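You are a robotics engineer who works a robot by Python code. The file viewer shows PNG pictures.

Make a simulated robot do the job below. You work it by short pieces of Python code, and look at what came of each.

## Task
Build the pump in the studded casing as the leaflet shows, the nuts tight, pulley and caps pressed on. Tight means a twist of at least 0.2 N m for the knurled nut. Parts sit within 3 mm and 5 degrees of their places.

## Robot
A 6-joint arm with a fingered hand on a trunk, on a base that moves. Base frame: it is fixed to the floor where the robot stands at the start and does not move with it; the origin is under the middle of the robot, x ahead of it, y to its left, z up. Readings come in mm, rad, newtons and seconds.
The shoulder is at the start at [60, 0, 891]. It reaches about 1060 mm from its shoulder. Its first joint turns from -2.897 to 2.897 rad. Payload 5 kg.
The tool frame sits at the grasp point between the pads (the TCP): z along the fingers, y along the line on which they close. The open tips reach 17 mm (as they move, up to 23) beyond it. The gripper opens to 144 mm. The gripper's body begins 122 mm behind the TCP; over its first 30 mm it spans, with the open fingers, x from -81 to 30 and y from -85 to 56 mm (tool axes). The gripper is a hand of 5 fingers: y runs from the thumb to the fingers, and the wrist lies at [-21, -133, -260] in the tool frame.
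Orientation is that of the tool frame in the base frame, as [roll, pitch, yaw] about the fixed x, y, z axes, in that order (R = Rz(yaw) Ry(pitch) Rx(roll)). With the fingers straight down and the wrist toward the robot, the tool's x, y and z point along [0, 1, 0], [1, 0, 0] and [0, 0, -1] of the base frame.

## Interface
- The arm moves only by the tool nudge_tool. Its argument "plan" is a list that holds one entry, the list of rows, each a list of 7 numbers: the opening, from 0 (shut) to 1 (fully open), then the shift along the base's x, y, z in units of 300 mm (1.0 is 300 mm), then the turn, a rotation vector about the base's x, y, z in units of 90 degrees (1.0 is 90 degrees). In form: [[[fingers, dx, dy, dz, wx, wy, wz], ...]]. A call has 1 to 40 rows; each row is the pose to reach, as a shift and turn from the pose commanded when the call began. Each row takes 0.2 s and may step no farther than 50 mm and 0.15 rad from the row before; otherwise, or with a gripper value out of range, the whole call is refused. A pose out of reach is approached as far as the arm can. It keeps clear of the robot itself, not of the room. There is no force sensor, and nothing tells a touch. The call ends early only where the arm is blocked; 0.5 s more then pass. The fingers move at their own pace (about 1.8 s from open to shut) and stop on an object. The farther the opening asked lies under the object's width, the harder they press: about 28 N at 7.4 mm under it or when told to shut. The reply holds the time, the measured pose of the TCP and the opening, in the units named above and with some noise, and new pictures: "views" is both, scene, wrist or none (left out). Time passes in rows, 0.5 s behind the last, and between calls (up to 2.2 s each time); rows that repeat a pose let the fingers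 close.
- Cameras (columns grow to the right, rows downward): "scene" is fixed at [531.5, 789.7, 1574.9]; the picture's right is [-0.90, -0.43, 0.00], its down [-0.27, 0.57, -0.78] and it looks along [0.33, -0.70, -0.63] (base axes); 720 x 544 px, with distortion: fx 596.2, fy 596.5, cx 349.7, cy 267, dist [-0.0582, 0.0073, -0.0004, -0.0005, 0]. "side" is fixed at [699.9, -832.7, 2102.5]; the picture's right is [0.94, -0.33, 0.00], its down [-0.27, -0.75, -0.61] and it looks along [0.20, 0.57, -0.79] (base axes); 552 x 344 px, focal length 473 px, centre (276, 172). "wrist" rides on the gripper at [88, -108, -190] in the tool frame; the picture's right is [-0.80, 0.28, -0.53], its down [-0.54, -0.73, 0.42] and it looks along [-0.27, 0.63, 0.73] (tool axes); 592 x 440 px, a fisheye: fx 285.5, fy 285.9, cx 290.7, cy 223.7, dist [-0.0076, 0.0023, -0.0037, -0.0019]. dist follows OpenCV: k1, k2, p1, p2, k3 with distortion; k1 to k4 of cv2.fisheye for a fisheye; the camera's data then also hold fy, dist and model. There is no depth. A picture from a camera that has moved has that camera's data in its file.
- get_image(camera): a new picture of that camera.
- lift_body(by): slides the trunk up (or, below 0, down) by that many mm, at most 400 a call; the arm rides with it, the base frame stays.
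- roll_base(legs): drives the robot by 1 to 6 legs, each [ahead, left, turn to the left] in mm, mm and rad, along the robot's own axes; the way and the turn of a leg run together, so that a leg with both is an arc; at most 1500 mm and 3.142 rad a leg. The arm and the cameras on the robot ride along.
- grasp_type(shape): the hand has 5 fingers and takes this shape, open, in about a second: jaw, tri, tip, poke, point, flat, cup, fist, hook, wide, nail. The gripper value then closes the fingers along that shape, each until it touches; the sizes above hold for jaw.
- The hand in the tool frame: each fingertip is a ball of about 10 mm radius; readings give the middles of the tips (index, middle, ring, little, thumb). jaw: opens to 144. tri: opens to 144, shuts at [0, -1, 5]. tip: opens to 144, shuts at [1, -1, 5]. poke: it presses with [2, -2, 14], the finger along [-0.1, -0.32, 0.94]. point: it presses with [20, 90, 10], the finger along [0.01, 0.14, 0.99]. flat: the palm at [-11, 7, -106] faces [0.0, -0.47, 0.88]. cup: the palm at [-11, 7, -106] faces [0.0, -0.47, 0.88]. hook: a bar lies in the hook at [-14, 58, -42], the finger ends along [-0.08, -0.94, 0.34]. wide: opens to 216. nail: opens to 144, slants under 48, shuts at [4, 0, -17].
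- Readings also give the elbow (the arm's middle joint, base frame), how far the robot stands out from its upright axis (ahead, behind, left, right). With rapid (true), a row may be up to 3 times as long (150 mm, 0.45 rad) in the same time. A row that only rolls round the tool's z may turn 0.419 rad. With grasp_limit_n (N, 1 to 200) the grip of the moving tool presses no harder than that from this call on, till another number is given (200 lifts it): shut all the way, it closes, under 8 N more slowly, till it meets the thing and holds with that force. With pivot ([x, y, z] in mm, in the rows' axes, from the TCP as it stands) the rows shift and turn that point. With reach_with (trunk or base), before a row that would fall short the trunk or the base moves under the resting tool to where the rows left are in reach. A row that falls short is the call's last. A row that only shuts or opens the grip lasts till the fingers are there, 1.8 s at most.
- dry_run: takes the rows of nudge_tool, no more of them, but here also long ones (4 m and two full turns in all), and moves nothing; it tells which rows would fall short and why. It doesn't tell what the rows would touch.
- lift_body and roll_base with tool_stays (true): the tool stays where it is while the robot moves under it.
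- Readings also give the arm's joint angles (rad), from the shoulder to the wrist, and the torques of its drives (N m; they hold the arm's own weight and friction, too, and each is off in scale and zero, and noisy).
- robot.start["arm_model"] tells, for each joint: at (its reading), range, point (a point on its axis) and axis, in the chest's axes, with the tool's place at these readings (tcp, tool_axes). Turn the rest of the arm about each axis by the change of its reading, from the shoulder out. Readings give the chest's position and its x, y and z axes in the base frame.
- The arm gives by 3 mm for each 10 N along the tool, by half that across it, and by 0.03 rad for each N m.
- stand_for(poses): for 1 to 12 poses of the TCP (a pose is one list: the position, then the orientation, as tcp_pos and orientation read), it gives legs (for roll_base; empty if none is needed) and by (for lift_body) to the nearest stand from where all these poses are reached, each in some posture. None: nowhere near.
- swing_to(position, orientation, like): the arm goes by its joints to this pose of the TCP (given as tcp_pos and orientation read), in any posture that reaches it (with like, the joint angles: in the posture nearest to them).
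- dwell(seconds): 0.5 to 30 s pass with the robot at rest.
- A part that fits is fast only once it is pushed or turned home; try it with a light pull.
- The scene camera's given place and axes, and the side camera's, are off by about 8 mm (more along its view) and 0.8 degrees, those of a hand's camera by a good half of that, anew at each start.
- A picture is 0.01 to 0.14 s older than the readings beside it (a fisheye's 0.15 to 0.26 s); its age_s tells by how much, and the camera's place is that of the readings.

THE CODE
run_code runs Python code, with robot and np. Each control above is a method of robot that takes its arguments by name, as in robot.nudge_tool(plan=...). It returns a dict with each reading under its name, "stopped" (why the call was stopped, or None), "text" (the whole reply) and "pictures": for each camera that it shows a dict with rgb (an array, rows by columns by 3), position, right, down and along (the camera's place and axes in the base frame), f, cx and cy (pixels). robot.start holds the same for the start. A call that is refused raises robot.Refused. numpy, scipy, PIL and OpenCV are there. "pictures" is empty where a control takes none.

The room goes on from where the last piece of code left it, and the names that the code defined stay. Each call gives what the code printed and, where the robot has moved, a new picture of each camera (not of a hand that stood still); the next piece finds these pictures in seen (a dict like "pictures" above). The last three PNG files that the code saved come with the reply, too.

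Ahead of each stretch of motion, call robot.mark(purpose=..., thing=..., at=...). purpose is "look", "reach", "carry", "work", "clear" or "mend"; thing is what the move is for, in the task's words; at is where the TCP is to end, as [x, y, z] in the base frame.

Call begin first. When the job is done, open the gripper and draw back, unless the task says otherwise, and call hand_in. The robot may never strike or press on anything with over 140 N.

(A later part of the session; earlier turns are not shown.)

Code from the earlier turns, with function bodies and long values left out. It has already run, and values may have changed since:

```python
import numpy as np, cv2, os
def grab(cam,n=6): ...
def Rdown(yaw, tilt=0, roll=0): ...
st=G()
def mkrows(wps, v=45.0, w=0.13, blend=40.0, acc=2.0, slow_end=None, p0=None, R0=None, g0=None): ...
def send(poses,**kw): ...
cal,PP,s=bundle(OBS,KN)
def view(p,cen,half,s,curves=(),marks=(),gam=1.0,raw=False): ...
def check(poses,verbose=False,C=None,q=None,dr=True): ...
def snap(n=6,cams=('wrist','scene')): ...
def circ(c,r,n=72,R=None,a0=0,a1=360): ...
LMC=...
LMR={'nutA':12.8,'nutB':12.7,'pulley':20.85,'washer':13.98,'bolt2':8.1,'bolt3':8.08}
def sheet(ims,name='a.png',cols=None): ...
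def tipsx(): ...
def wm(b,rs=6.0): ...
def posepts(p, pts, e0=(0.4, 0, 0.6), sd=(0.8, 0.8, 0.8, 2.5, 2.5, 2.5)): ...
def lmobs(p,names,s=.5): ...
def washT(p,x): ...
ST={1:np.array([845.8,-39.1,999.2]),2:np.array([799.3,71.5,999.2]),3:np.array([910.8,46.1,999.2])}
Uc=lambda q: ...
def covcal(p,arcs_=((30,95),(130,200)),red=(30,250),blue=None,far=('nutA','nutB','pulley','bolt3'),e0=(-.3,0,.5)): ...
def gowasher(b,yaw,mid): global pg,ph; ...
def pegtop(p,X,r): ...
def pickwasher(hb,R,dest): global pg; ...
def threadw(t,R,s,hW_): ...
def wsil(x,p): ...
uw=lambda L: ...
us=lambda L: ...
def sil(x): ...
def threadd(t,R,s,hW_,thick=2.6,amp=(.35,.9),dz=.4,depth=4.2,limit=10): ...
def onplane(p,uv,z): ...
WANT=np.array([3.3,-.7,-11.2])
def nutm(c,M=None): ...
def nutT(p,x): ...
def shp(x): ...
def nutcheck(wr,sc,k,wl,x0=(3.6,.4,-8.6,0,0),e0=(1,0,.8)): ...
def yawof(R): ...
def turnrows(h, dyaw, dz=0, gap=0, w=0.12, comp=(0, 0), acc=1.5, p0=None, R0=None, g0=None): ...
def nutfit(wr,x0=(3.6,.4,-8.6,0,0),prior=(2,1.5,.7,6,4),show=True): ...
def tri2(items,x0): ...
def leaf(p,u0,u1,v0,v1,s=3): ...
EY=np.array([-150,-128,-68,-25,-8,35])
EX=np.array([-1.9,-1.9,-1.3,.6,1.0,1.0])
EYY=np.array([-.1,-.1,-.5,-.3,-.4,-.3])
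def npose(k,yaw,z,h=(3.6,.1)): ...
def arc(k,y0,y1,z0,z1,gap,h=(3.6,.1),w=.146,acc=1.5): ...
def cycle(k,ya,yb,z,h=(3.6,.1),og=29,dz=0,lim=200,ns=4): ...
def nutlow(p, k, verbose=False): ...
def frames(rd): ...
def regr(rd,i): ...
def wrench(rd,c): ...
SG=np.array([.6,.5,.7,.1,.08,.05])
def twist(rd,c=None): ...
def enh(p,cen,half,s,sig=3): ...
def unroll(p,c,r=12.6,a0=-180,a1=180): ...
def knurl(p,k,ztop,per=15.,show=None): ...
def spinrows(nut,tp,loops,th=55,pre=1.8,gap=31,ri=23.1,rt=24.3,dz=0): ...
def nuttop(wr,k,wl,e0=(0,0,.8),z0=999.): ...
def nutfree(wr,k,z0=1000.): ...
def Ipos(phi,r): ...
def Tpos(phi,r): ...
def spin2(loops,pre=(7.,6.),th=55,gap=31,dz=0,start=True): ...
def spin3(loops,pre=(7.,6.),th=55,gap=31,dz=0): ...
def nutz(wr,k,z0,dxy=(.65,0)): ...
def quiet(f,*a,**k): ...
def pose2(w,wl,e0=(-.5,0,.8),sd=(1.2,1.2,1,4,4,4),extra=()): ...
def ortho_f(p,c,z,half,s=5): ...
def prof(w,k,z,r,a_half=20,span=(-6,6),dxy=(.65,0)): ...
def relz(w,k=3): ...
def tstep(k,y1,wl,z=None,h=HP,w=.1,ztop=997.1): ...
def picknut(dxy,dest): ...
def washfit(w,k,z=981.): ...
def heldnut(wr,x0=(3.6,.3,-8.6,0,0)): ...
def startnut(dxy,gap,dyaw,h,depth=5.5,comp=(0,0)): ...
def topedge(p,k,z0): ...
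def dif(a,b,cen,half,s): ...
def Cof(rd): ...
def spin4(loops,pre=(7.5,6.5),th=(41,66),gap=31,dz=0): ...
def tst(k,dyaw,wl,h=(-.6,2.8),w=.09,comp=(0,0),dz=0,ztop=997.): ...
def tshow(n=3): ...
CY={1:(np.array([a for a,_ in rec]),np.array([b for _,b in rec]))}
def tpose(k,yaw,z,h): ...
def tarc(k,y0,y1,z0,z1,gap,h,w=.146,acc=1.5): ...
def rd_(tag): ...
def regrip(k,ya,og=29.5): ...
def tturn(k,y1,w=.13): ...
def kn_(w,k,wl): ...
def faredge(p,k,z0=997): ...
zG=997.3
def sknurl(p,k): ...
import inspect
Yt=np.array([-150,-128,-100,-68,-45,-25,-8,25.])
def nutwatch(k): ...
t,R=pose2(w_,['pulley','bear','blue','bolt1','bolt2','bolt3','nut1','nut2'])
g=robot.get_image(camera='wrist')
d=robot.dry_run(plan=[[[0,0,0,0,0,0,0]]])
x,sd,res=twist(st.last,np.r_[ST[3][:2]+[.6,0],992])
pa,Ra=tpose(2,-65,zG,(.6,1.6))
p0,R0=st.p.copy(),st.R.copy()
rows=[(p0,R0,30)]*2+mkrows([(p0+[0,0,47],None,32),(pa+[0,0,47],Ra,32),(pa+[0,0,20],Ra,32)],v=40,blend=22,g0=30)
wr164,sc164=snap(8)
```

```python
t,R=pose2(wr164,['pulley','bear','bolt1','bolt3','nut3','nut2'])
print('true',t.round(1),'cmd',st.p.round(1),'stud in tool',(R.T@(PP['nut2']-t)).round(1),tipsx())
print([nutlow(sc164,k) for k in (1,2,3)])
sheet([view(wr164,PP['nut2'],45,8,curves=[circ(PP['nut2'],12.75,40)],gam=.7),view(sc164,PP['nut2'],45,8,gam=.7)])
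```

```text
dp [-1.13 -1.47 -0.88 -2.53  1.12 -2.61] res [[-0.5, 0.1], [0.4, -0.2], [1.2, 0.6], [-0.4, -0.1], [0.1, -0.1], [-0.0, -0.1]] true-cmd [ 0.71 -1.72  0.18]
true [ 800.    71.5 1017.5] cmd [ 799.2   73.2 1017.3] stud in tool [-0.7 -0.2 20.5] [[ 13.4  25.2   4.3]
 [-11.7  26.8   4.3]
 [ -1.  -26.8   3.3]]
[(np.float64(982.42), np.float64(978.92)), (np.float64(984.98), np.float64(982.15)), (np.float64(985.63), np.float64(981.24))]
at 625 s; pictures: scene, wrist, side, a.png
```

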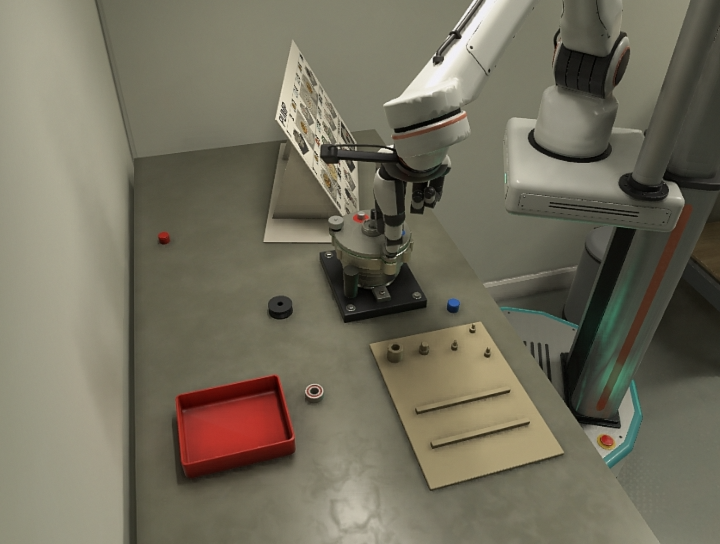

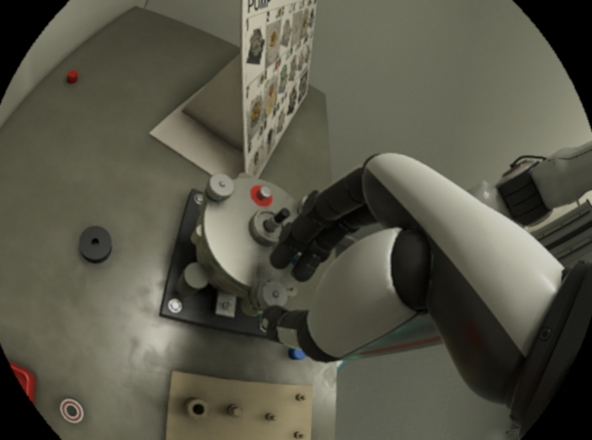

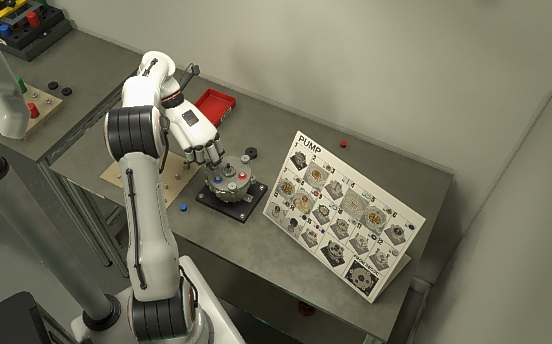

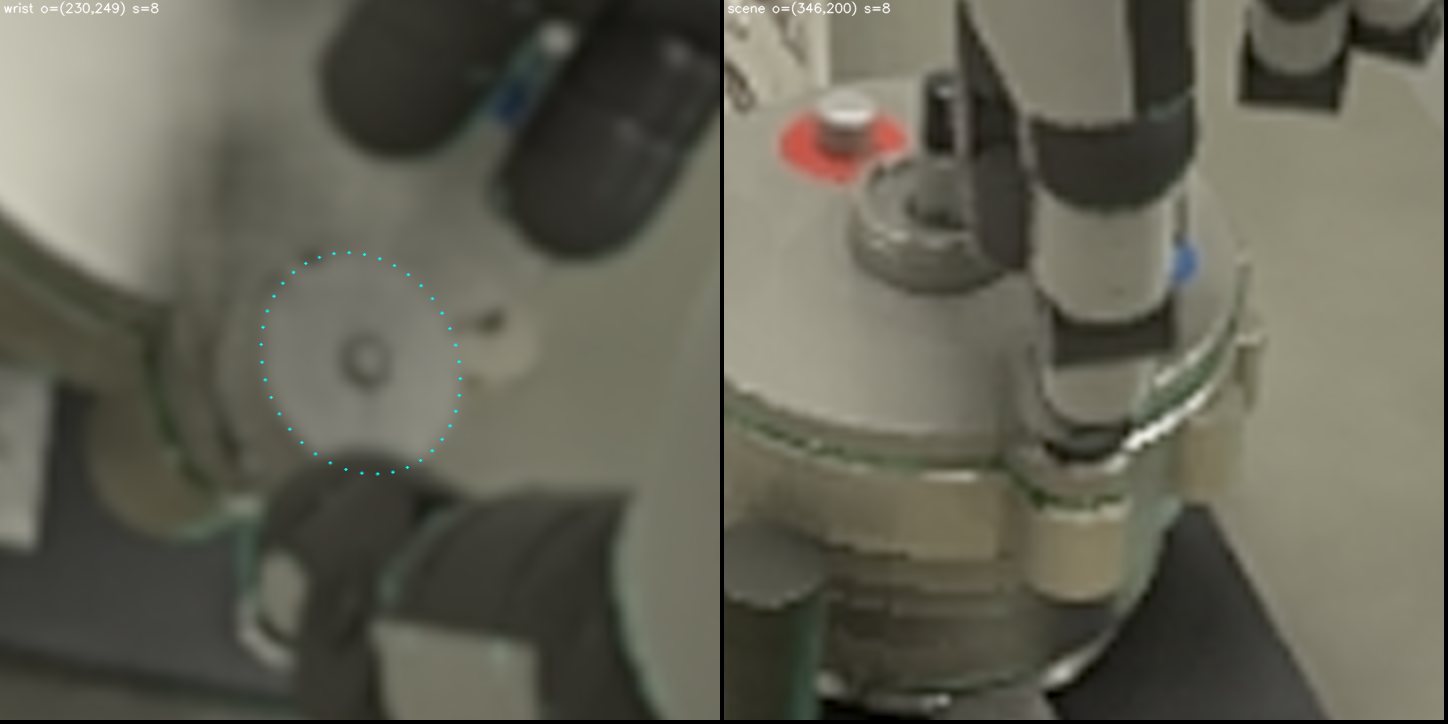

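```python
CY[2]=(Yt,CY[2][1]+np.array([[-.8,.6]]*3+[[-1.3,1.]]*5))
HG=(1.0,2.4)
p1,R1=tpose(2,-65,zG,(.6,1.8)); pa,Ra=tpose(2,-65,zG,HG)
r=send([(p1+[0,0,13],Ra,31),(p1+[0,0,4],Ra,30),(p1,Ra,29.5)]+[(pa,Ra,0)]*5,grasp_limit_n=200); rd_('gripped'); print(tipsx())
robot.mark(purpose="work",thing="knurled nut",at=[float(v) for v in tpose(2,-148,zG,HG)[0]])
r=tturn(2,-110); print(tipsx())
```

```text
t 628.5 tcp [796.7, 77.3, 997.6] yaw -65.1 gap 18.2 q [-1.11  0.65  1.46 -0.98  1.92  1.99] tq [  0.6 -20.8 -16.4  -1.1   0.8   0.1] chest 1179.6 tips [12.3, 21.8, 4.4] [-13.1, 21.1, 4.9] [-0.4, -15.7, 4.2]
  rows 8 err [-0.5  2.6  0.3] [-0.002  0.001 -0.001]
    gripped yaw -65 F [-0.4  1.  -1.5] Mz -0.12 tips x [12.6, -12.5, 0.4] yawerr -0.0013
[[ 12.6  22.1   4.3]
 [-12.5  21.5   4.3]
 [  0.4 -15.6   3.3]]
t 630.4 tcp [801.6, 76.4, 997.8] yaw -109.8 gap 18.0 q [-0.96  0.79  1.23 -0.78  2.21  2.37] tq [ -0.1 -23.  -15.3   0.3   1.5   0.2] chest 1180.6 tips [13.3, 20.9, 4.9] [-13.3, 20.0, 5.4] [-3.6, -16.6, 3.9]
  rows 8 err [1.5 1.5 0.5] [-0.005 -0.004  0.004]
    turned yaw -110 F [-0.6  1.4 -2.3] Mz -0.24 tips x [13.7, -12.8, -3.7] yawerr 0.0041
[[ 13.7  20.5   4.3]
 [-12.8  20.6   4.3]
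 [ -3.7 -15.8   3.3]]
at 630 s; pictures: scene, wrist, side
```

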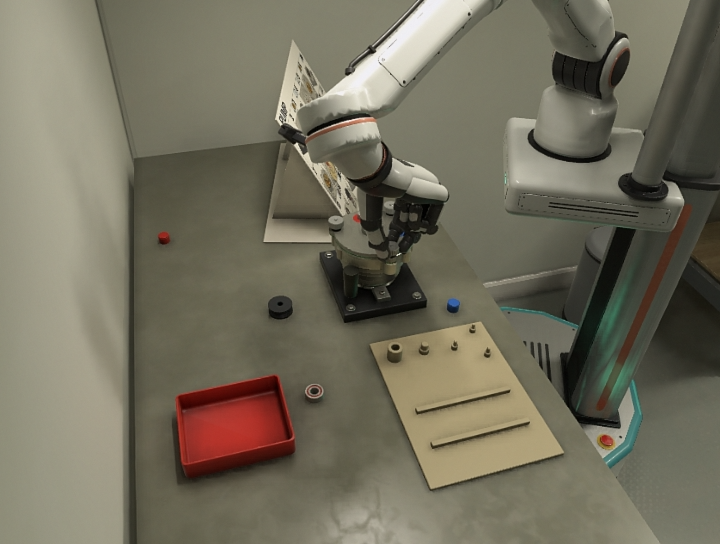

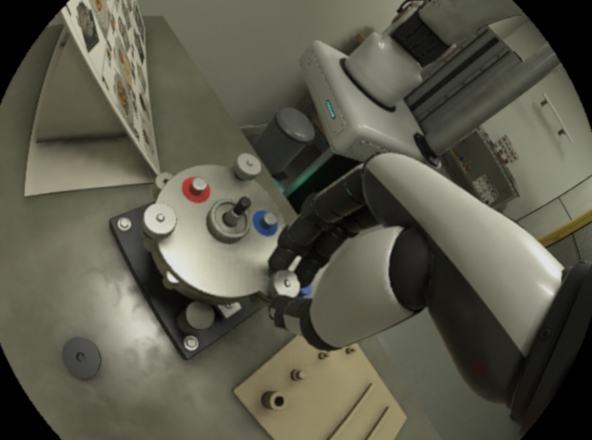

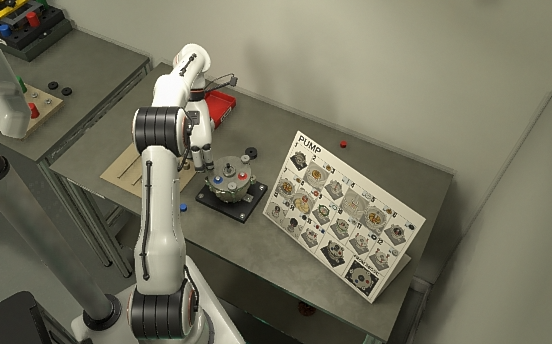

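```python
def mz(k):
    x,sd,res=twist(st.last,np.r_[PP['nut%d'%k][:2],992]); print('   Mz about stud',x[5].round(2),'+-',sd[5].round(2))
r=tturn(2,-148); print(tipsx()); mz(2)
```

```text
t 632.1 tcp [803.4, 73.5, 997.5] yaw -147.7 gap 17.8 q [-0.83  0.76  1.28 -0.39  2.06  2.92] tq [ -1.9 -21.1 -14.2   1.8   2.3   0.2] chest 1180.6 tips [13.1, 20.3, 4.8] [-11.7, 20.0, 5.1] [-2.7, -16.2, 4.4]
  rows 7 err [ 1.5 -0.8  0.2] [-0.005 -0.003  0.005]
    turned yaw -148 F [-1.   4.3 -0.3] Mz -0.19 tips x [12.8, -11.9, -2.6] yawerr 0.0053
[[ 12.8  19.7   4.3]
 [-11.9  19.6   4.3]
 [ -2.6 -15.9   3.3]]
   Mz about stud -0.21 +- 0.1
at 632 s; pictures: scene, wrist, side
```

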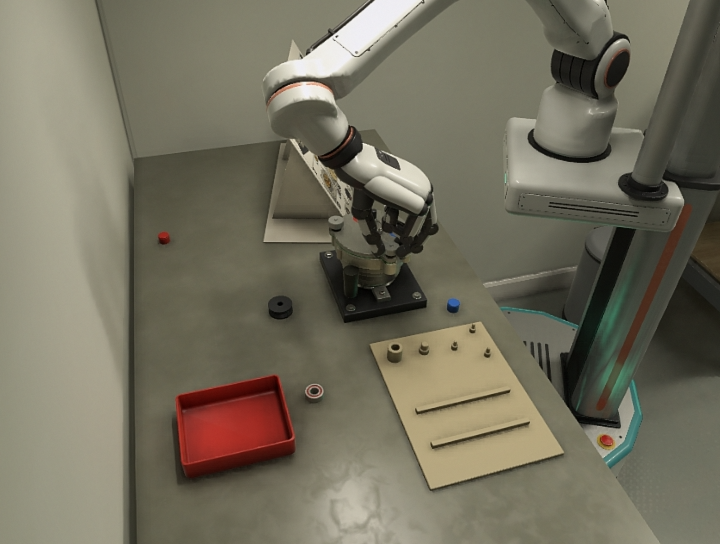

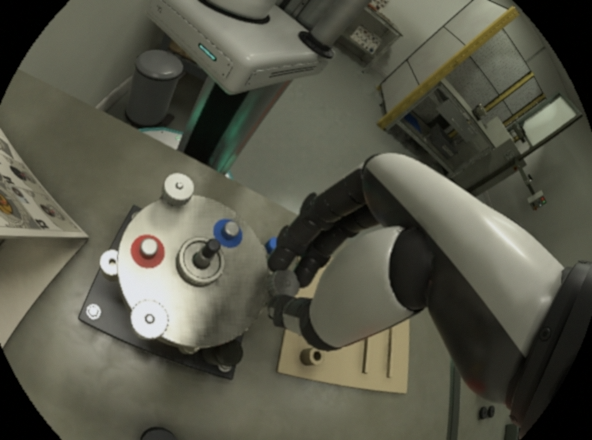

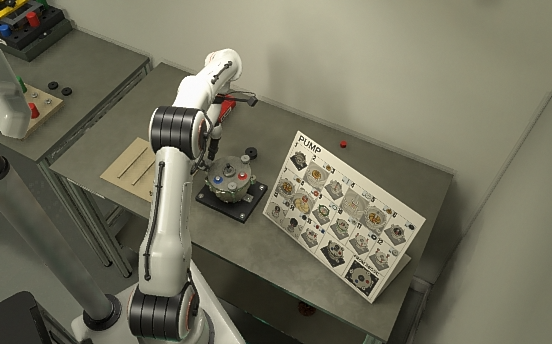

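```python
CY[2]=(Yt,CY[2][1]+np.array([[0,0]]*2+[[.1,-.2]]+[[.3,-.6]]*5))
r=regrip(2,-65); print(tipsx())
r=tturn(2,-108); print(tipsx()); mz(2)
```

```text
t 637.8 tcp [797.7, 73.2, 997.3] yaw -65.4 gap 16.3 q [-1.11  0.65  1.47 -0.97  1.91  2.  ] tq [ -0.5 -20.8 -18.1  -1.5   0.2   0. ] chest 1180.9 tips [14.2, 19.4, 6.6] [-12.1, 17.2, 4.6] [0.6, -17.9, 4.2]
  rows 17 err [ 0.2 -0.9  0. ] [-0.002  0.006 -0.007]
    gripped yaw -65 F [ 1.2 -0.9 -1.8] Mz 0.07 tips x [14.7, -12.1, -0.1] yawerr -0.0073
[[ 14.7  19.2   5.3]
 [-12.1  17.7   4.3]
 [ -0.1 -17.6   3.3]]
t 639.5 tcp [802.7, 73.7, 997.3] yaw -107.6 gap 15.9 q [-0.97  0.78  1.24 -0.8   2.2   2.34] tq [ -1.8 -22.7 -19.    0.4   0.8   0. ] chest 1179.9 tips [13.5, 17.8, 5.0] [-12.9, 18.7, 6.2] [-4.6, -16.7, 3.1]
  rows 7 err [ 2.6 -1.1  0. ] [-0.006 -0.004  0.006]
    turned yaw -108 F [-2.2 -3.5 -1.9] Mz -0.11 tips x [14.0, -12.9, -4.4] yawerr 0.0061
[[ 14.   17.3   4.3]
 [-12.9  18.7   5.3]
 [ -4.4 -16.7   2.3]]
   Mz about stud -0.1 +- 0.09
at 639 s; pictures: scene, wrist, side
```

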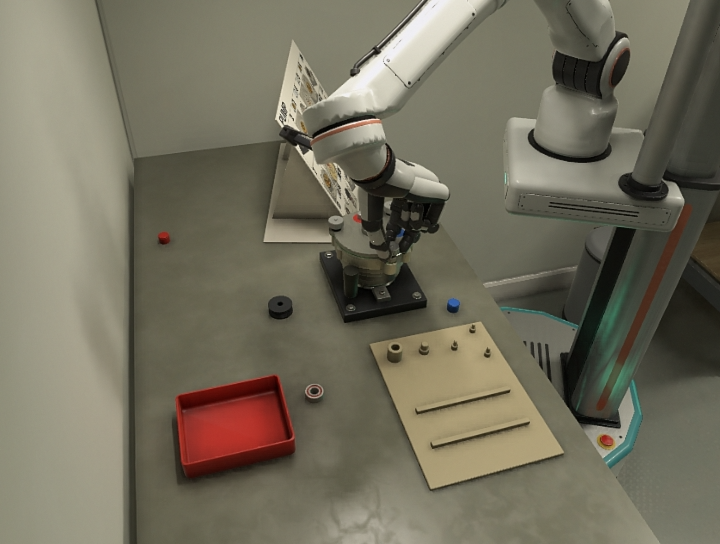

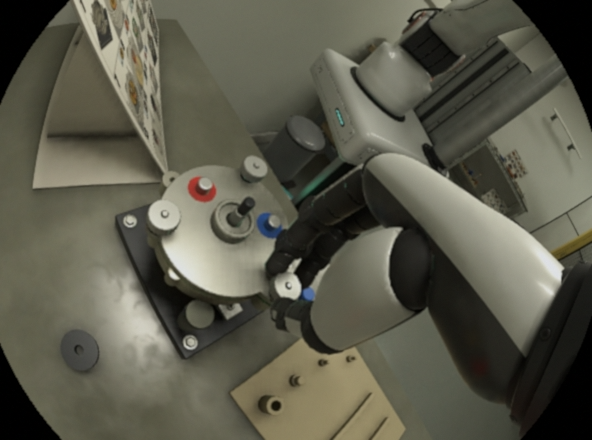

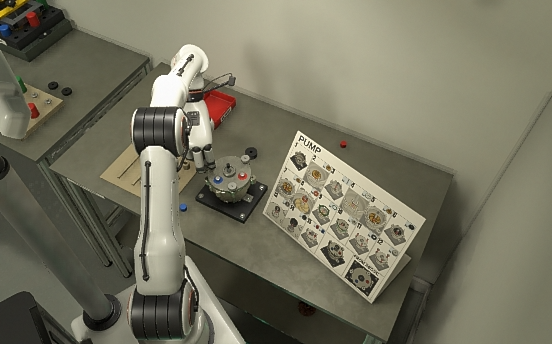

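```python
r=tturn(2,-146); print(tipsx()); mz(2)
print(nutlow(grab('scene',8),2))
```

```text
t 641.1 tcp [801.9, 72.4, 996.8] yaw -145.6 gap 14.9 q [-0.84  0.77  1.26 -0.42  2.09  2.88] tq [ -4.  -22.8 -19.    2.6   1.2  -0.2] chest 1180.3 tips [12.9, 16.8, 6.3] [-12.9, 18.7, 6.2] [-0.9, -18.2, 2.8]
  rows 7 err [ 0.1 -2.  -0.5] [-0.014 -0.001  0.006]
    turned yaw -146 F [-7.6 -2.  -1.1] Mz -0.1 tips x [13.1, -12.5, -0.3] yawerr 0.0063
[[ 13.1  17.1   5.3]
 [-12.5  19.1   5.3]
 [ -0.3 -18.5   2.3]]
   Mz about stud -0.11 +- 0.1
(np.float64(985.8), np.float64(980.84))
at 641 s; pictures: scene, wrist, side
```

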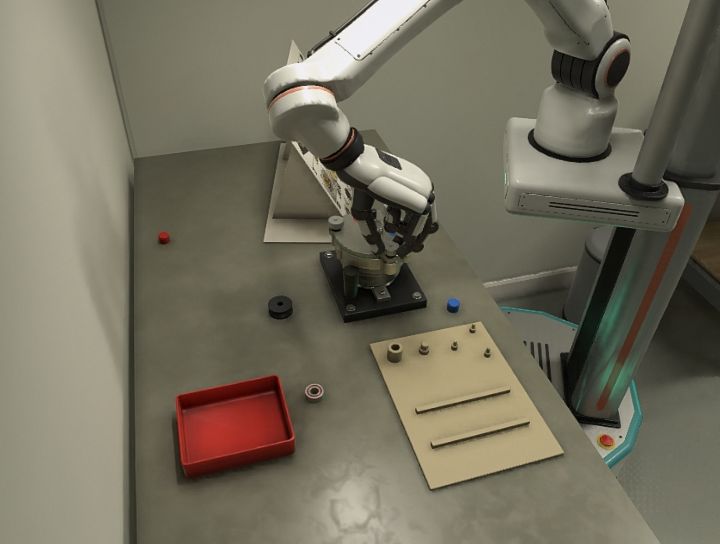

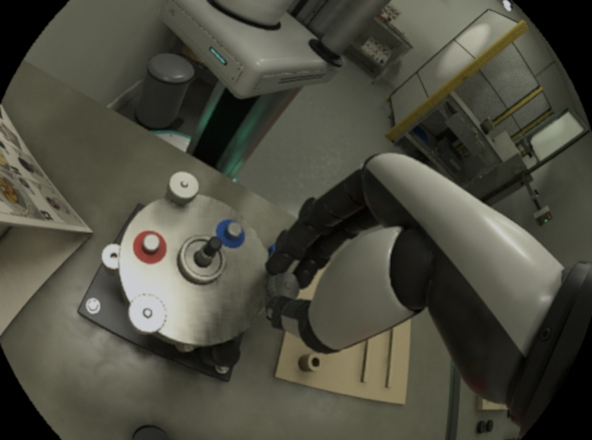

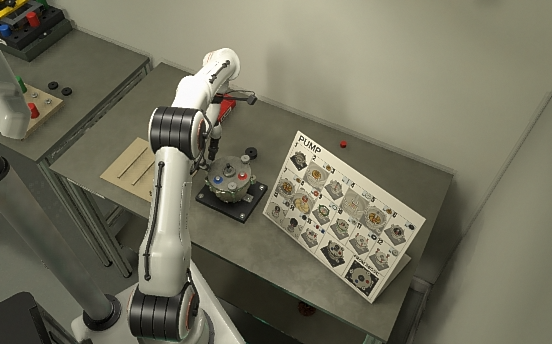

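```python
wA_,sA_=snap(12)
r=regrip(2,-65); print(tipsx())
r=tturn(2,-105); print(tipsx()); mz(2)
```

```text
cam-tcp err [ 0.87 -0.7   1.51] [-0.013 -0.001  0.009]
t 646.7 tcp [799.0, 73.6, 997.6] yaw -65.0 gap 16.1 q [-1.11  0.65  1.47 -0.98  1.91  2.  ] tq [ -0.1 -20.  -17.   -1.1   0.5   0. ] chest 1180.9 tips [13.2, 19.5, 5.8] [-13.4, 17.8, 6.2] [0.4, -18.5, 3.9]
  rows 17 err [ 1.5 -0.5  0.3] [ 0.    -0.004 -0.   ]
    gripped yaw -65 F [ 0.3 -0.4 -0.3] Mz -0.06 tips x [13.4, -12.6, -0.1] yawerr -0.0003
[[ 13.4  19.6   5.3]
 [-12.6  18.6   5.3]
 [ -0.1 -17.6   3.3]]
t 648.7 tcp [800.1, 75.2, 998.0] yaw -104.7 gap 15.2 q [-0.98  0.78  1.25 -0.82  2.19  2.31] tq [  1.1 -22.6 -16.4  -0.2   0.9   0.3] chest 1180.9 tips [12.8, 19.1, 5.5] [-13.7, 18.4, 5.0] [-7.8, -16.3, 2.5]
  rows 7 err [0.2 0.4 0.7] [-0.004 -0.     0.005]
    turned yaw -105 F [ 0.9 -1.  -1.3] Mz -0.33 tips x [13.5, -12.8, -6.3] yawerr 0.0048
[[ 13.5  18.9   4.3]
 [-12.8  17.7   4.3]
 [ -6.3 -16.2   2.3]]
   Mz about stud -0.32 +- 0.09
at 649 s; pictures: scene, wrist, side
```

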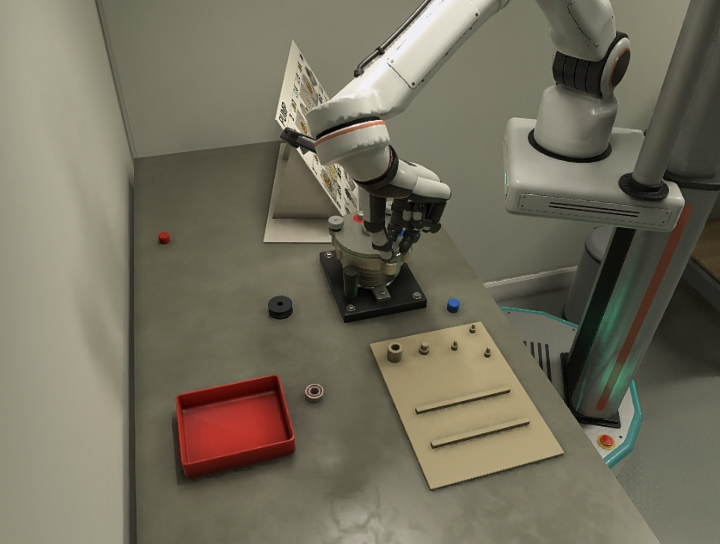

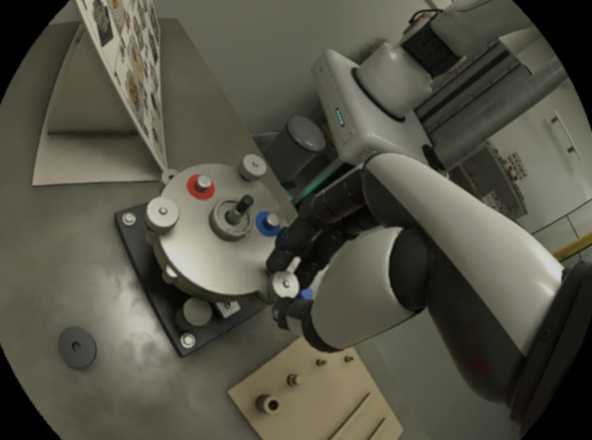

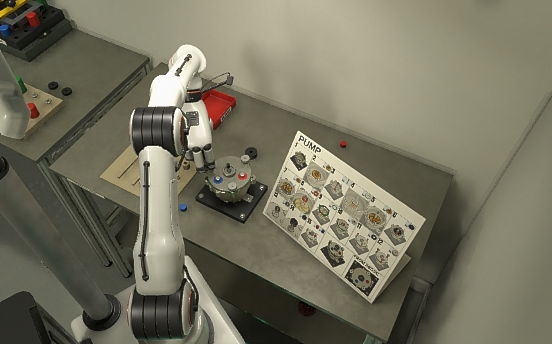

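```python
r=tturn(2,-116,w=.1); print(tipsx()); mz(2)
```

```text
t 649.9 tcp [801.7, 73.9, 997.1] yaw -115.4 gap 15.2 q [-0.94  0.79  1.23 -0.73  2.21  2.43] tq [  0.6 -22.4 -16.6   0.1   1.3   0.4] chest 1180.9 tips [12.8, 19.1, 5.5] [-13.7, 18.4, 5.0] [4.2, -16.8, 4.6]
  rows 4 err [ 1.2 -0.9 -0.2] [-0.003  0.004  0.01 ]
    turned yaw -116 F [ 0.7  0.2 -1.6] Mz -0.37 tips x [13.2, -12.8, 4.6] yawerr 0.0098
[[ 13.2  18.9   4.3]
 [-12.8  18.2   4.3]
 [  4.6 -16.9   3.3]]
   Mz about stud -0.37 +- 0.09
at 650 s; pictures: scene, wrist, side
```

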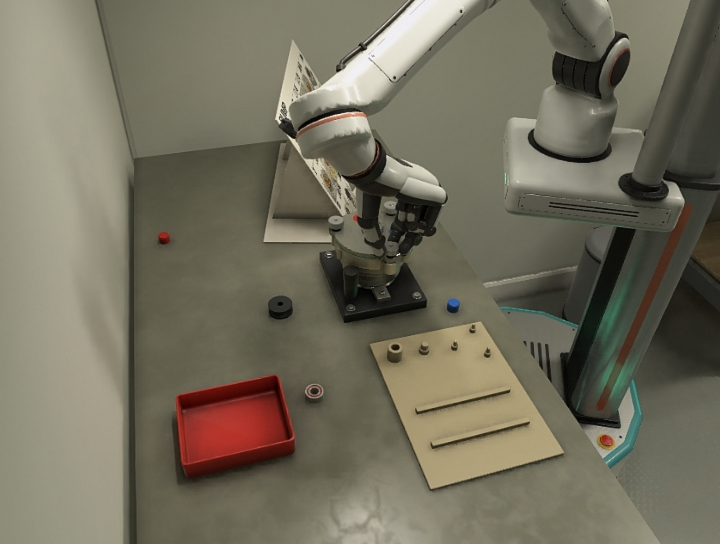

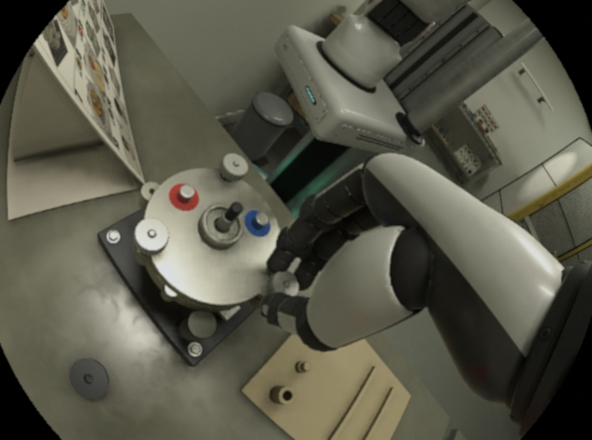

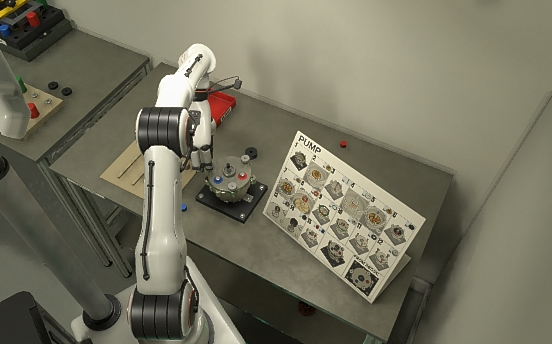

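```python
HG=(.6,2.4)
pa,Ra=tpose(1,-75,zG,(.4,1.6))
robot.mark(purpose="reach",thing="knurled nut",at=[float(v) for v in pa])
p0,R0=st.p.copy(),st.R.copy()
rows=[(p0,R0,30)]*2+mkrows([(p0+[0,0,47],None,32),(pa+[0,0,47],Ra,32),(pa+[0,0,20],Ra,32)],v=40,blend=22,g0=30)
check(rows)
r=send(rows+rows[-1:])
wr165,sc165=snap(8)
t,R=pose2(wr165,['pulley','bolt1','bolt3','nut3','nut2','nut1'])
print('true',t.round(1),'cmd',st.p.round(1),'stud in tool',(R.T@(PP['nut1']-t)).round(1),tipsx())
print([nutlow(sc165,k) for k in (1,2,3)])
sheet([view(wr165,PP['nut1'],45,8,curves=[circ(PP['nut1'],12.75,40)],gam=.7),view(sc165,np.r_[852,23,990],55,8,gam=.7)])
```

```text
n 11 min clear [233  97 246] max dq 0.1 min|q6| 1.81 q end [-0.95  0.43  0.    1.77 -0.93  1.81  2.08]
every row is in reach
t 653.3 tcp [845.7, -37.3, 1018.3] yaw -75.2 gap 31.1 q [-0.95  0.42  1.77 -0.92  1.82  2.08] tq [ -1.  -16.9 -15.2  -1.1   0.7   0.1] chest 1180.9 tips [12.0, 26.1, 6.2] [-11.8, 25.7, 6.0] [0.0, -26.9, 4.3]
  rows 12 err [0.  0.6 1. ] [ 0.003  0.001 -0.003]
  cam-tcp err [1.43 0.63 1.68] [ 0.001 -0.     0.001]
dp [-2.82 -2.23  1.47  6.51  1.    0.74] res [[-1.1, 0.2], [0.6, 0.3], [-0.0, -0.3], [-0.1, -0.1], [0.3, -0.0], [0.0, 0.0]] true-cmd [-1.39 -1.6   3.15]
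true [ 844.3  -39.5 1020.5] cmd [ 845.7  -37.9 1017.3] stud in tool [ 1.5  0.2 23.5] [[ 12.   26.1   5.3]
 [-11.8  26.    5.3]
 [  0.3 -26.7   3.3]]
[(np.float64(985.07), np.float64(981.58)), (np.float64(985.64), np.float64(981.47)), (np.float64(985.58), np.float64(981.16))]
at 653 s; pictures: scene, wrist, side, a.png
```

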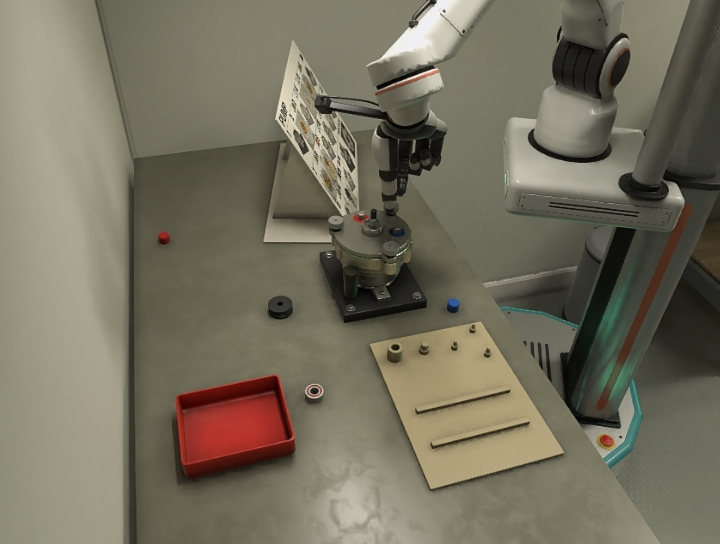

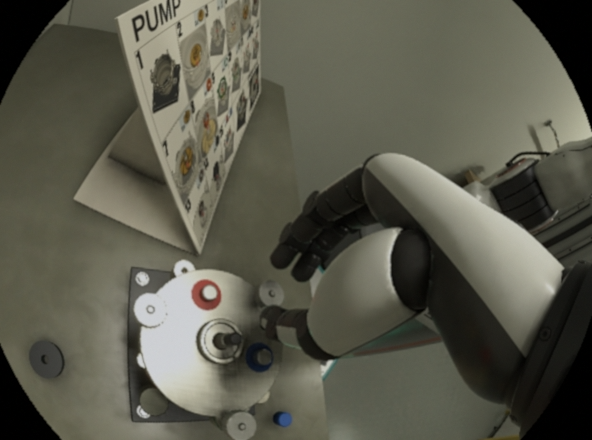

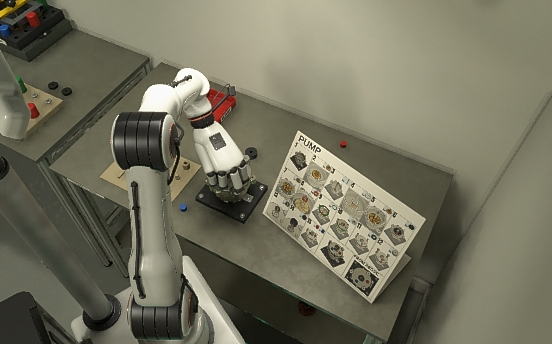

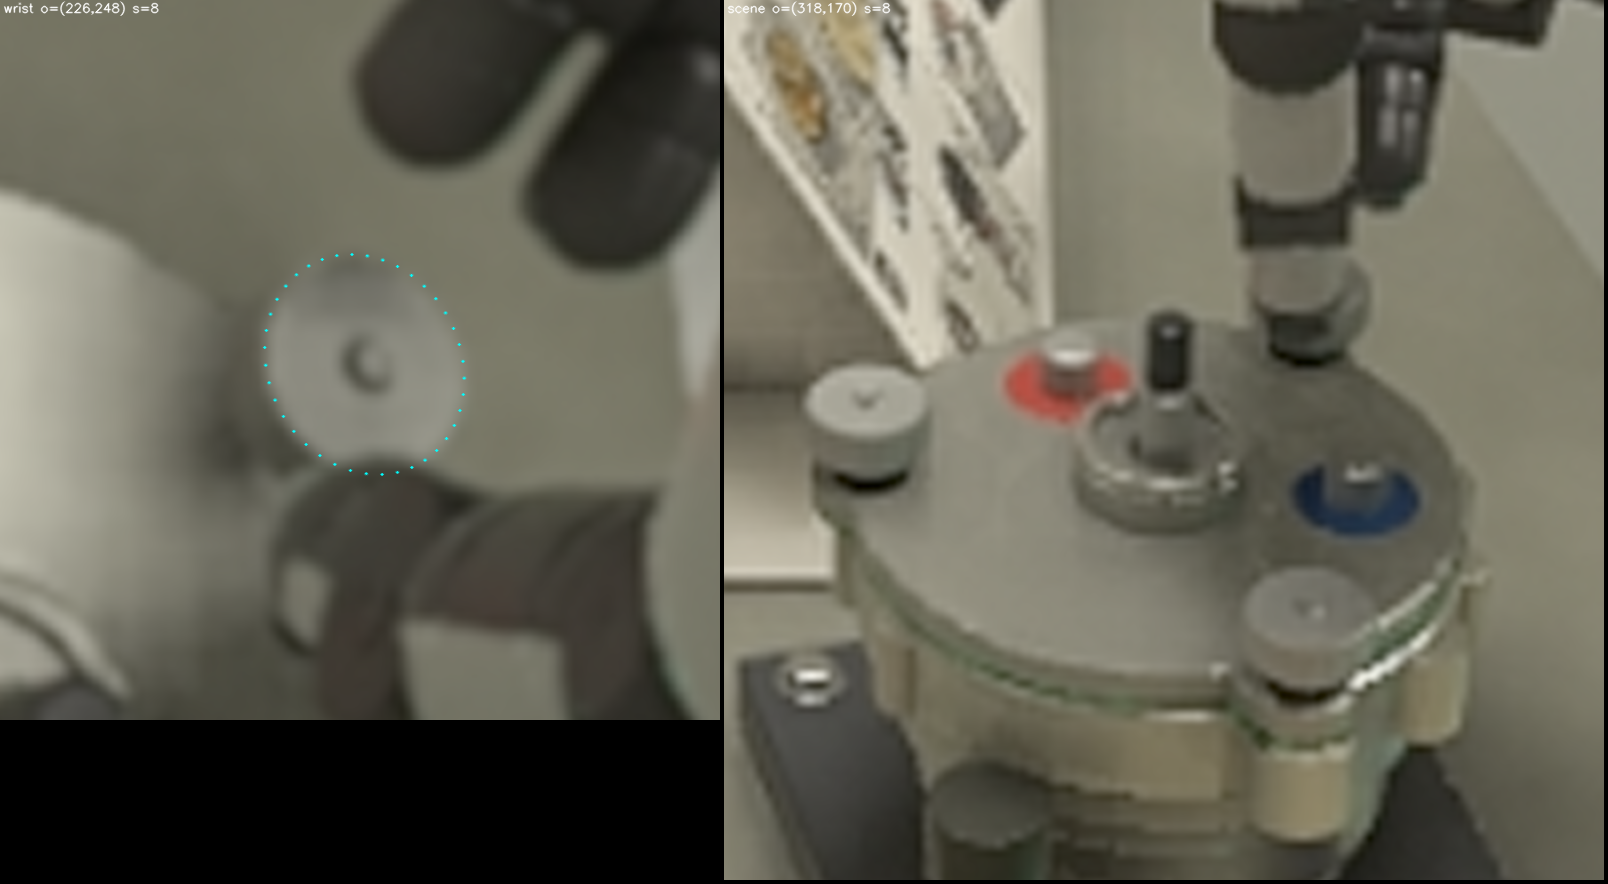

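```python
p1,R1=tpose(1,-75,zG-.5,(.4,2.0)); pa,Ra=tpose(1,-75,zG-.5,HG)
r=send([(p1+[0,0,13],Ra,31),(p1+[0,0,4],Ra,30),(p1,Ra,29.5)]+[(pa,Ra,0)]*5,grasp_limit_n=200); rd_('gripped'); print(tipsx())
robot.mark(purpose="work",thing="knurled nut",at=[float(v) for v in tpose(1,-110,zG,HG)[0]])
r=tturn(1,-105); print(tipsx()); mz(1)
```

```text
t 656.1 tcp [846.7, -37.1, 997.8] yaw -75.4 gap 16.0 q [-0.95  0.46  1.78 -0.9   1.77  2.12] tq [ -0.2 -16.6 -15.1  -0.9   0.9  -0. ] chest 1180.9 tips [12.1, 19.3, 6.3] [-13.1, 18.8, 6.3] [1.0, -19.4, 4.2]
  rows 8 err [1.4 0.  1. ] [-0.004  0.001 -0.007]
    gripped yaw -75 F [-0.7  0.5 -0.3] Mz 0.03 tips x [12.3, -12.7, 1.6] yawerr -0.0068
[[ 12.3  18.7   5.8]
 [-12.7  19.2   5.8]
 [  1.6 -18.4   3.8]]
t 657.7 tcp [849.2, -38.0, 997.2] yaw -105.0 gap 14.6 q [-0.84  0.55  1.63 -0.76  1.96  2.34] tq [ -2.7 -18.5 -14.8   1.2   1.4  -0.1] chest 1180.8 tips [13.2, 14.7, 5.6] [-12.2, 19.7, 5.5] [-5.9, -18.3, 3.0]
  rows 6 err [ 2.4 -0.8  0.4] [-0.007  0.001  0.001]
    turned yaw -105 F [-5.1 -1.9  0.2] Mz -0.2 tips x [13.5, -11.8, -5.7] yawerr 0.0008
[[ 13.5  14.8   4.8]
 [-11.8  20.6   5.8]
 [ -5.7 -18.3   2.8]]
   Mz about stud -0.2 +- 0.09
at 658 s; pictures: scene, wrist, side
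```

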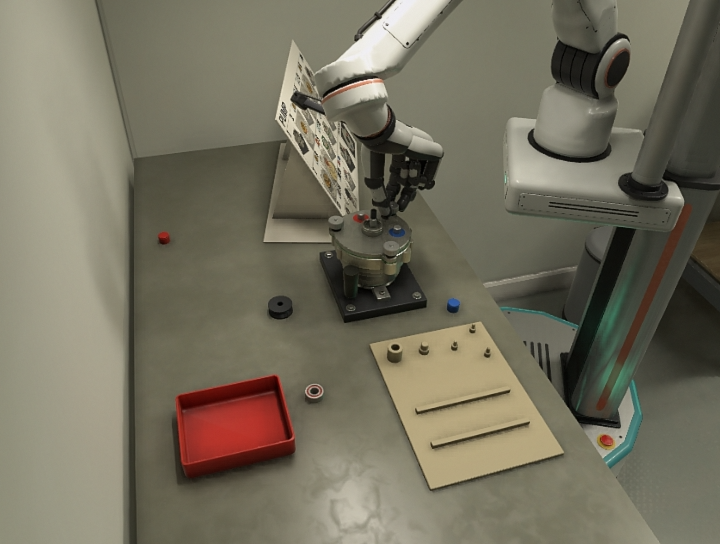

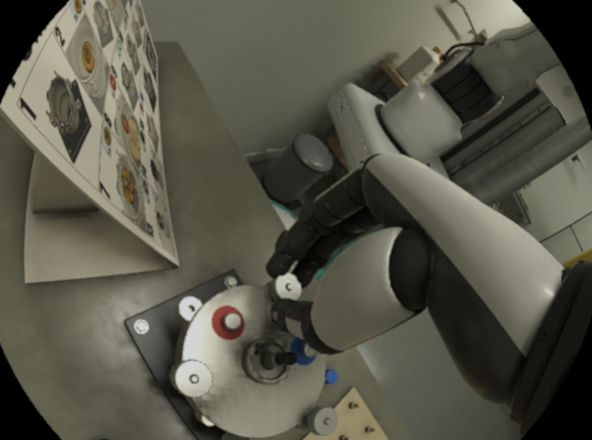

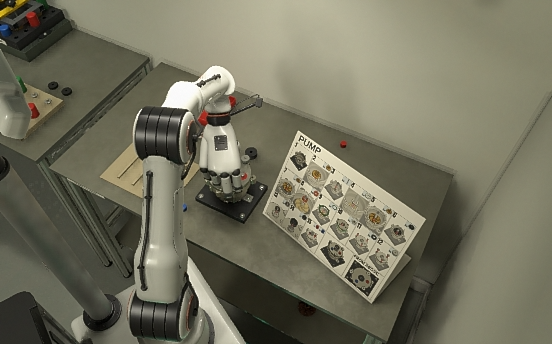

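```python
wA_=grab('wrist',16); quiet(pose2,wA_,['bolt1','nut3','nut2','nut1']); kA=knurl(wA_,1,996.6,per=16.36); print(kA[0],kA[1])
r=tturn(1,-115,w=.1); print(tipsx()); mz(1)
wB_=grab('wrist',16); quiet(pose2,wB_,['bolt1','nut3','nut2','nut1']); kB=knurl(wB_,1,996.6,per=16.36); print(kB[0],kB[1])
sheet([view(wA_,PP['nut1'],40,8,gam=.8),view(wB_,PP['nut1'],40,8,gam=.8),kA[2],kB[2]],cols=2)
```

```text
Traceback (most recent call last):
  File "code266", line 3, in quiet
    with contextlib.redirect_stdout(io.StringIO()): return f(*a,**k)
                                                           ~^^^^^^^^
  File "code266", line 5, in pose2
    quiet(posepts,w,lmobs(w,wl,.4)+list(extra),e0=e0,sd=sd); quiet(posepts,w,lmobs(w,wl,.4)+list(extra),e0=e0,sd=sd); return posepts(w,lmobs(w,wl,.4)+list(extra),e0=e0,sd=sd)
    ~~~~~^^^^^^^^^^^^^^^^^^^^^^^^^^^^^^^^^^^^^^^^^^^^^^^^^^
  File "code266", line 3, in quiet
    with contextlib.redirect_stdout(io.StringIO()): return f(*a,**k)
                                                           ~^^^^^^^^
  File "code194", line 4, in posepts
    p.pop('dp',None); t0,R0=tcp_from(p); x0=np.r_[(p['cmd'][0]+e0-t0)*.6,0,0,0]
                                                   ~^^^^^^^
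KeyError: 'cmd'
at 658 s; pictures: none, as the robot has not moved
```

```python
wA_,_=snap(16); quiet(pose2,wA_,['bolt1','nut3','nut2','nut1']); kA=knurl(wA_,1,996.6,per=16.36); print(kA[0],kA[1])
r=tturn(1,-115,w=.1); print(tipsx()); mz(1)
wB_,_=snap(16); quiet(pose2,wB_,['bolt1','nut3','nut2','nut1']); kB=knurl(wB_,1,996.6,per=16.36); print(kB[0],kB[1])
sheet([view(wA_,PP['nut1'],40,8,gam=.8),view(wB_,PP['nut1'],40,8,gam=.8),kA[2],kB[2]],cols=2)
```

```text
cam-tcp err [1.17 0.05 2.44] [-0.007  0.001  0.006]
[(16.36, np.float64(2.24), np.float64(5.6))] [np.float64(-1.4), np.float64(13.4), np.float64(29.9), np.float64(46.6), np.float64(62.6)]
t 658.6 tcp [849.3, -38.1, 997.1] yaw -114.1 gap 14.6 q [-0.8   0.57  1.6  -0.7   1.98  2.42] tq [ -2.3 -18.9 -14.1   1.7   2.    0.1] chest 1180.8 tips [13.2, 14.7, 5.6] [-14.2, 20.7, 6.1] [-5.9, -18.3, 3.0]
  rows 3 err [ 2.2 -0.8  0.3] [-0.009  0.003  0.015]
    turned yaw -115 F [-5.7 -0.1 -0.2] Mz -0.45 tips x [13.6, -13.8, -5.1] yawerr 0.0153
[[ 13.6  15.4   4.8]
 [-13.8  20.4   5.8]
 [ -5.1 -17.8   2.8]]
   Mz about stud -0.46 +- 0.09
  cam-tcp err [ 1.64 -0.21  2.68] [-0.007  0.003  0.019]
[(16.36, np.float64(2.26), np.float64(6.0))] [np.float64(-1.1), np.float64(14.2), np.float64(30.7), np.float64(54.9)]
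at 659 s; pictures: scene, wrist, side, a.png
```

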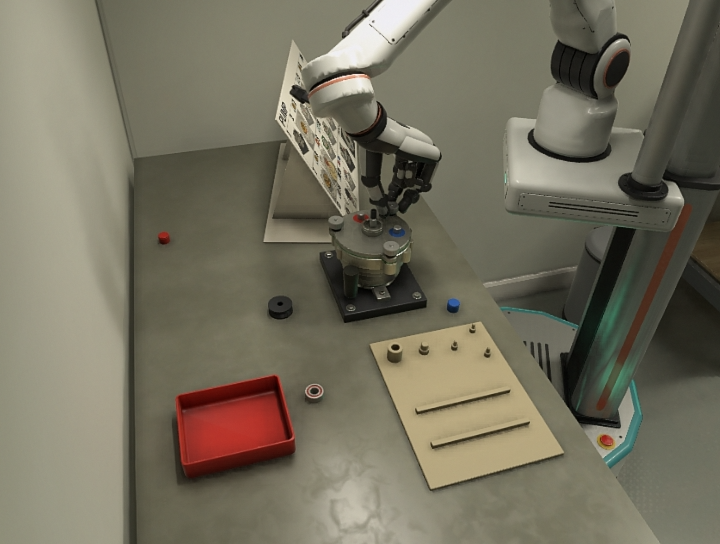

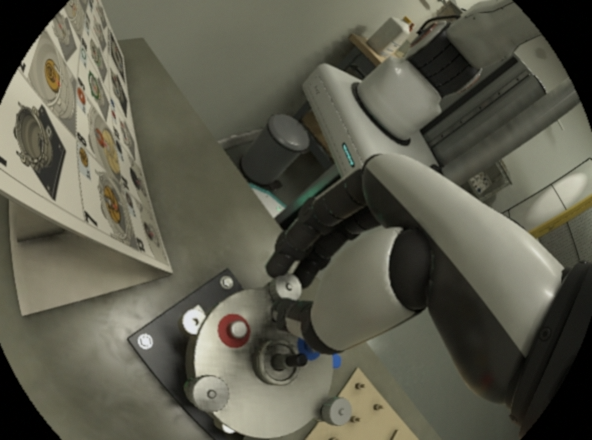

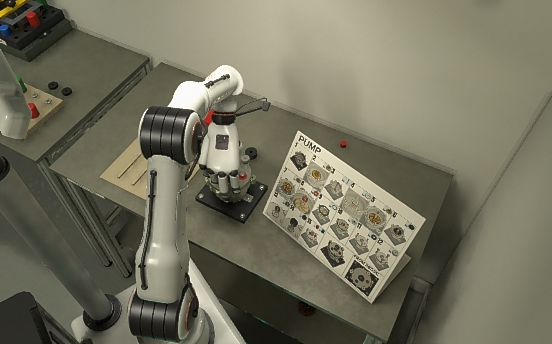

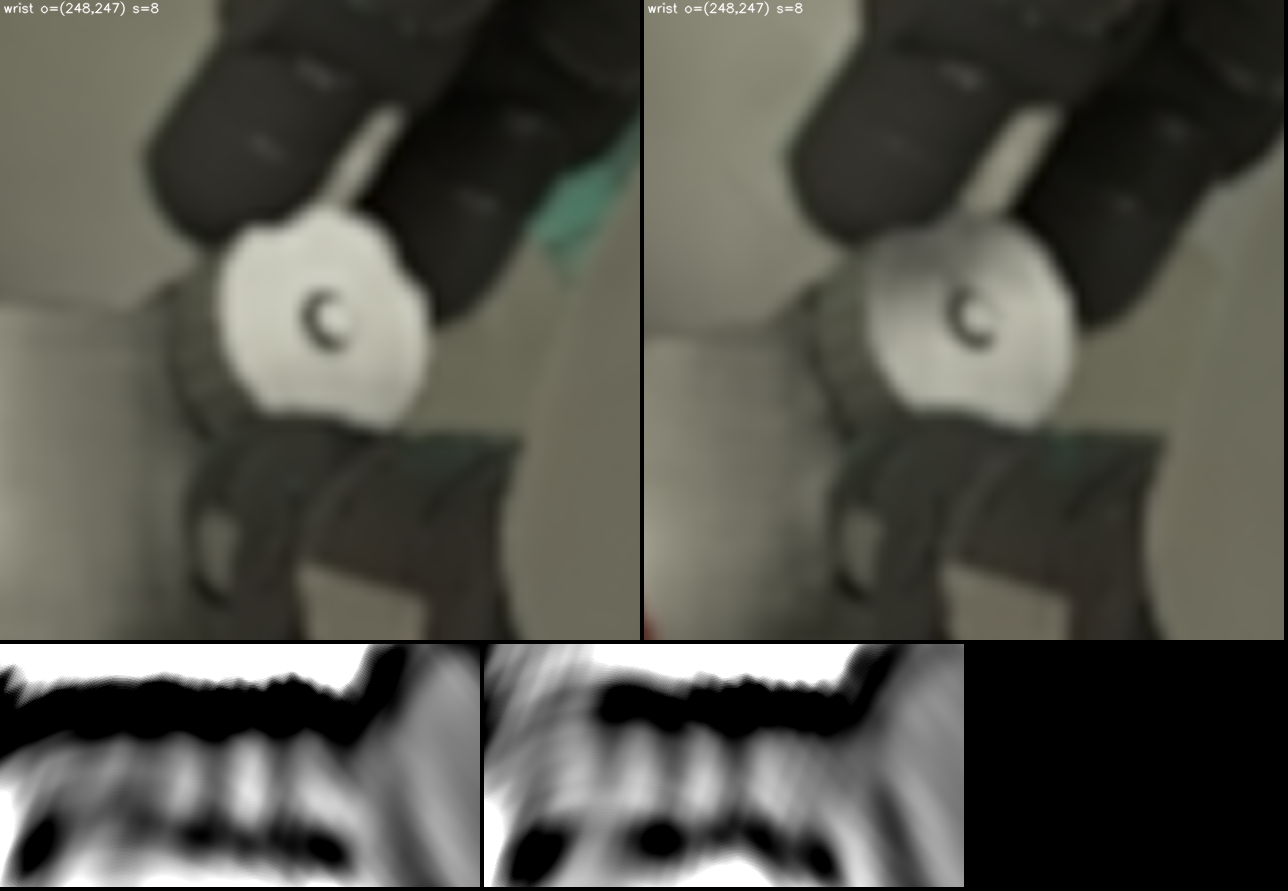

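```python
p0,R0=st.p.copy(),st.R.copy()
pm=np.array([835.,110,1050]); 
robot.mark(purpose="clear",thing="knurled nut",at=[float(v) for v in pm])
rows=[(p0,R0,30)]*2+mkrows([(p0+[0,0,52],None,36),(pm,Rdown(-75),60)],v=40,blend=22,g0=30)
check(rows)
r=send(rows)
print(WANT,LMR,LMC)
```

```text
n 11 min clear [171  77 213] max dq 0.1 min|q6| 1.97 q end [-1.04  0.77  0.    1.13 -1.14  2.27  1.81]
every row is in reach
t 662.1 tcp [836.1, 108.6, 1050.0] yaw -75.4 gap 59.0 q [-1.04  0.77  1.13 -1.14  2.27  1.81] tq [  0.1 -22.5 -17.   -1.    0.2  -0. ] chest 1180.1 tips [13.4, 40.8, 6.1] [-11.8, 39.7, 5.9] [-1.0, -40.6, 3.8]
  rows 11 err [ 1.1 -1.4  0. ] [-0.001  0.003 -0.008]
[  3.3  -0.7 -11.2] {'nutA': 12.8, 'nutB': 12.7, 'pulley': 20.85, 'washer': 13.98, 'bolt2': 8.1, 'bolt3': 8.08, 'bear': 13.5, 'bolt4': 8.08, 'bolt1': 8.08, 'nutC': 12.75, 'nut3': 12.45, 'nut2': 12.45, 'nut1': 12.45} {'nutA': (12.75, None), 'nutB': (12.7, None), 'pulley': (20.85, None), 'washer': (13.98, None), 'orange': (12.5, None), 'bolt2': (8.1, None), 'bolt3': (8.08, None), 'post': (13.5, (100, 330)), 'hole': (23.95, None), 'cone': (35.6, (60, 300)), 'bear': (13.5, None), 'blue': (10.5, (90, 270)), 'bolt4': (8.08, None), 'bolt1': (8.08, None), 'nutC': (12.75, None), 'wpeg': (5.7,), 'holder': (10.0,)}
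at 662 s; pictures: scene, wrist, side
```

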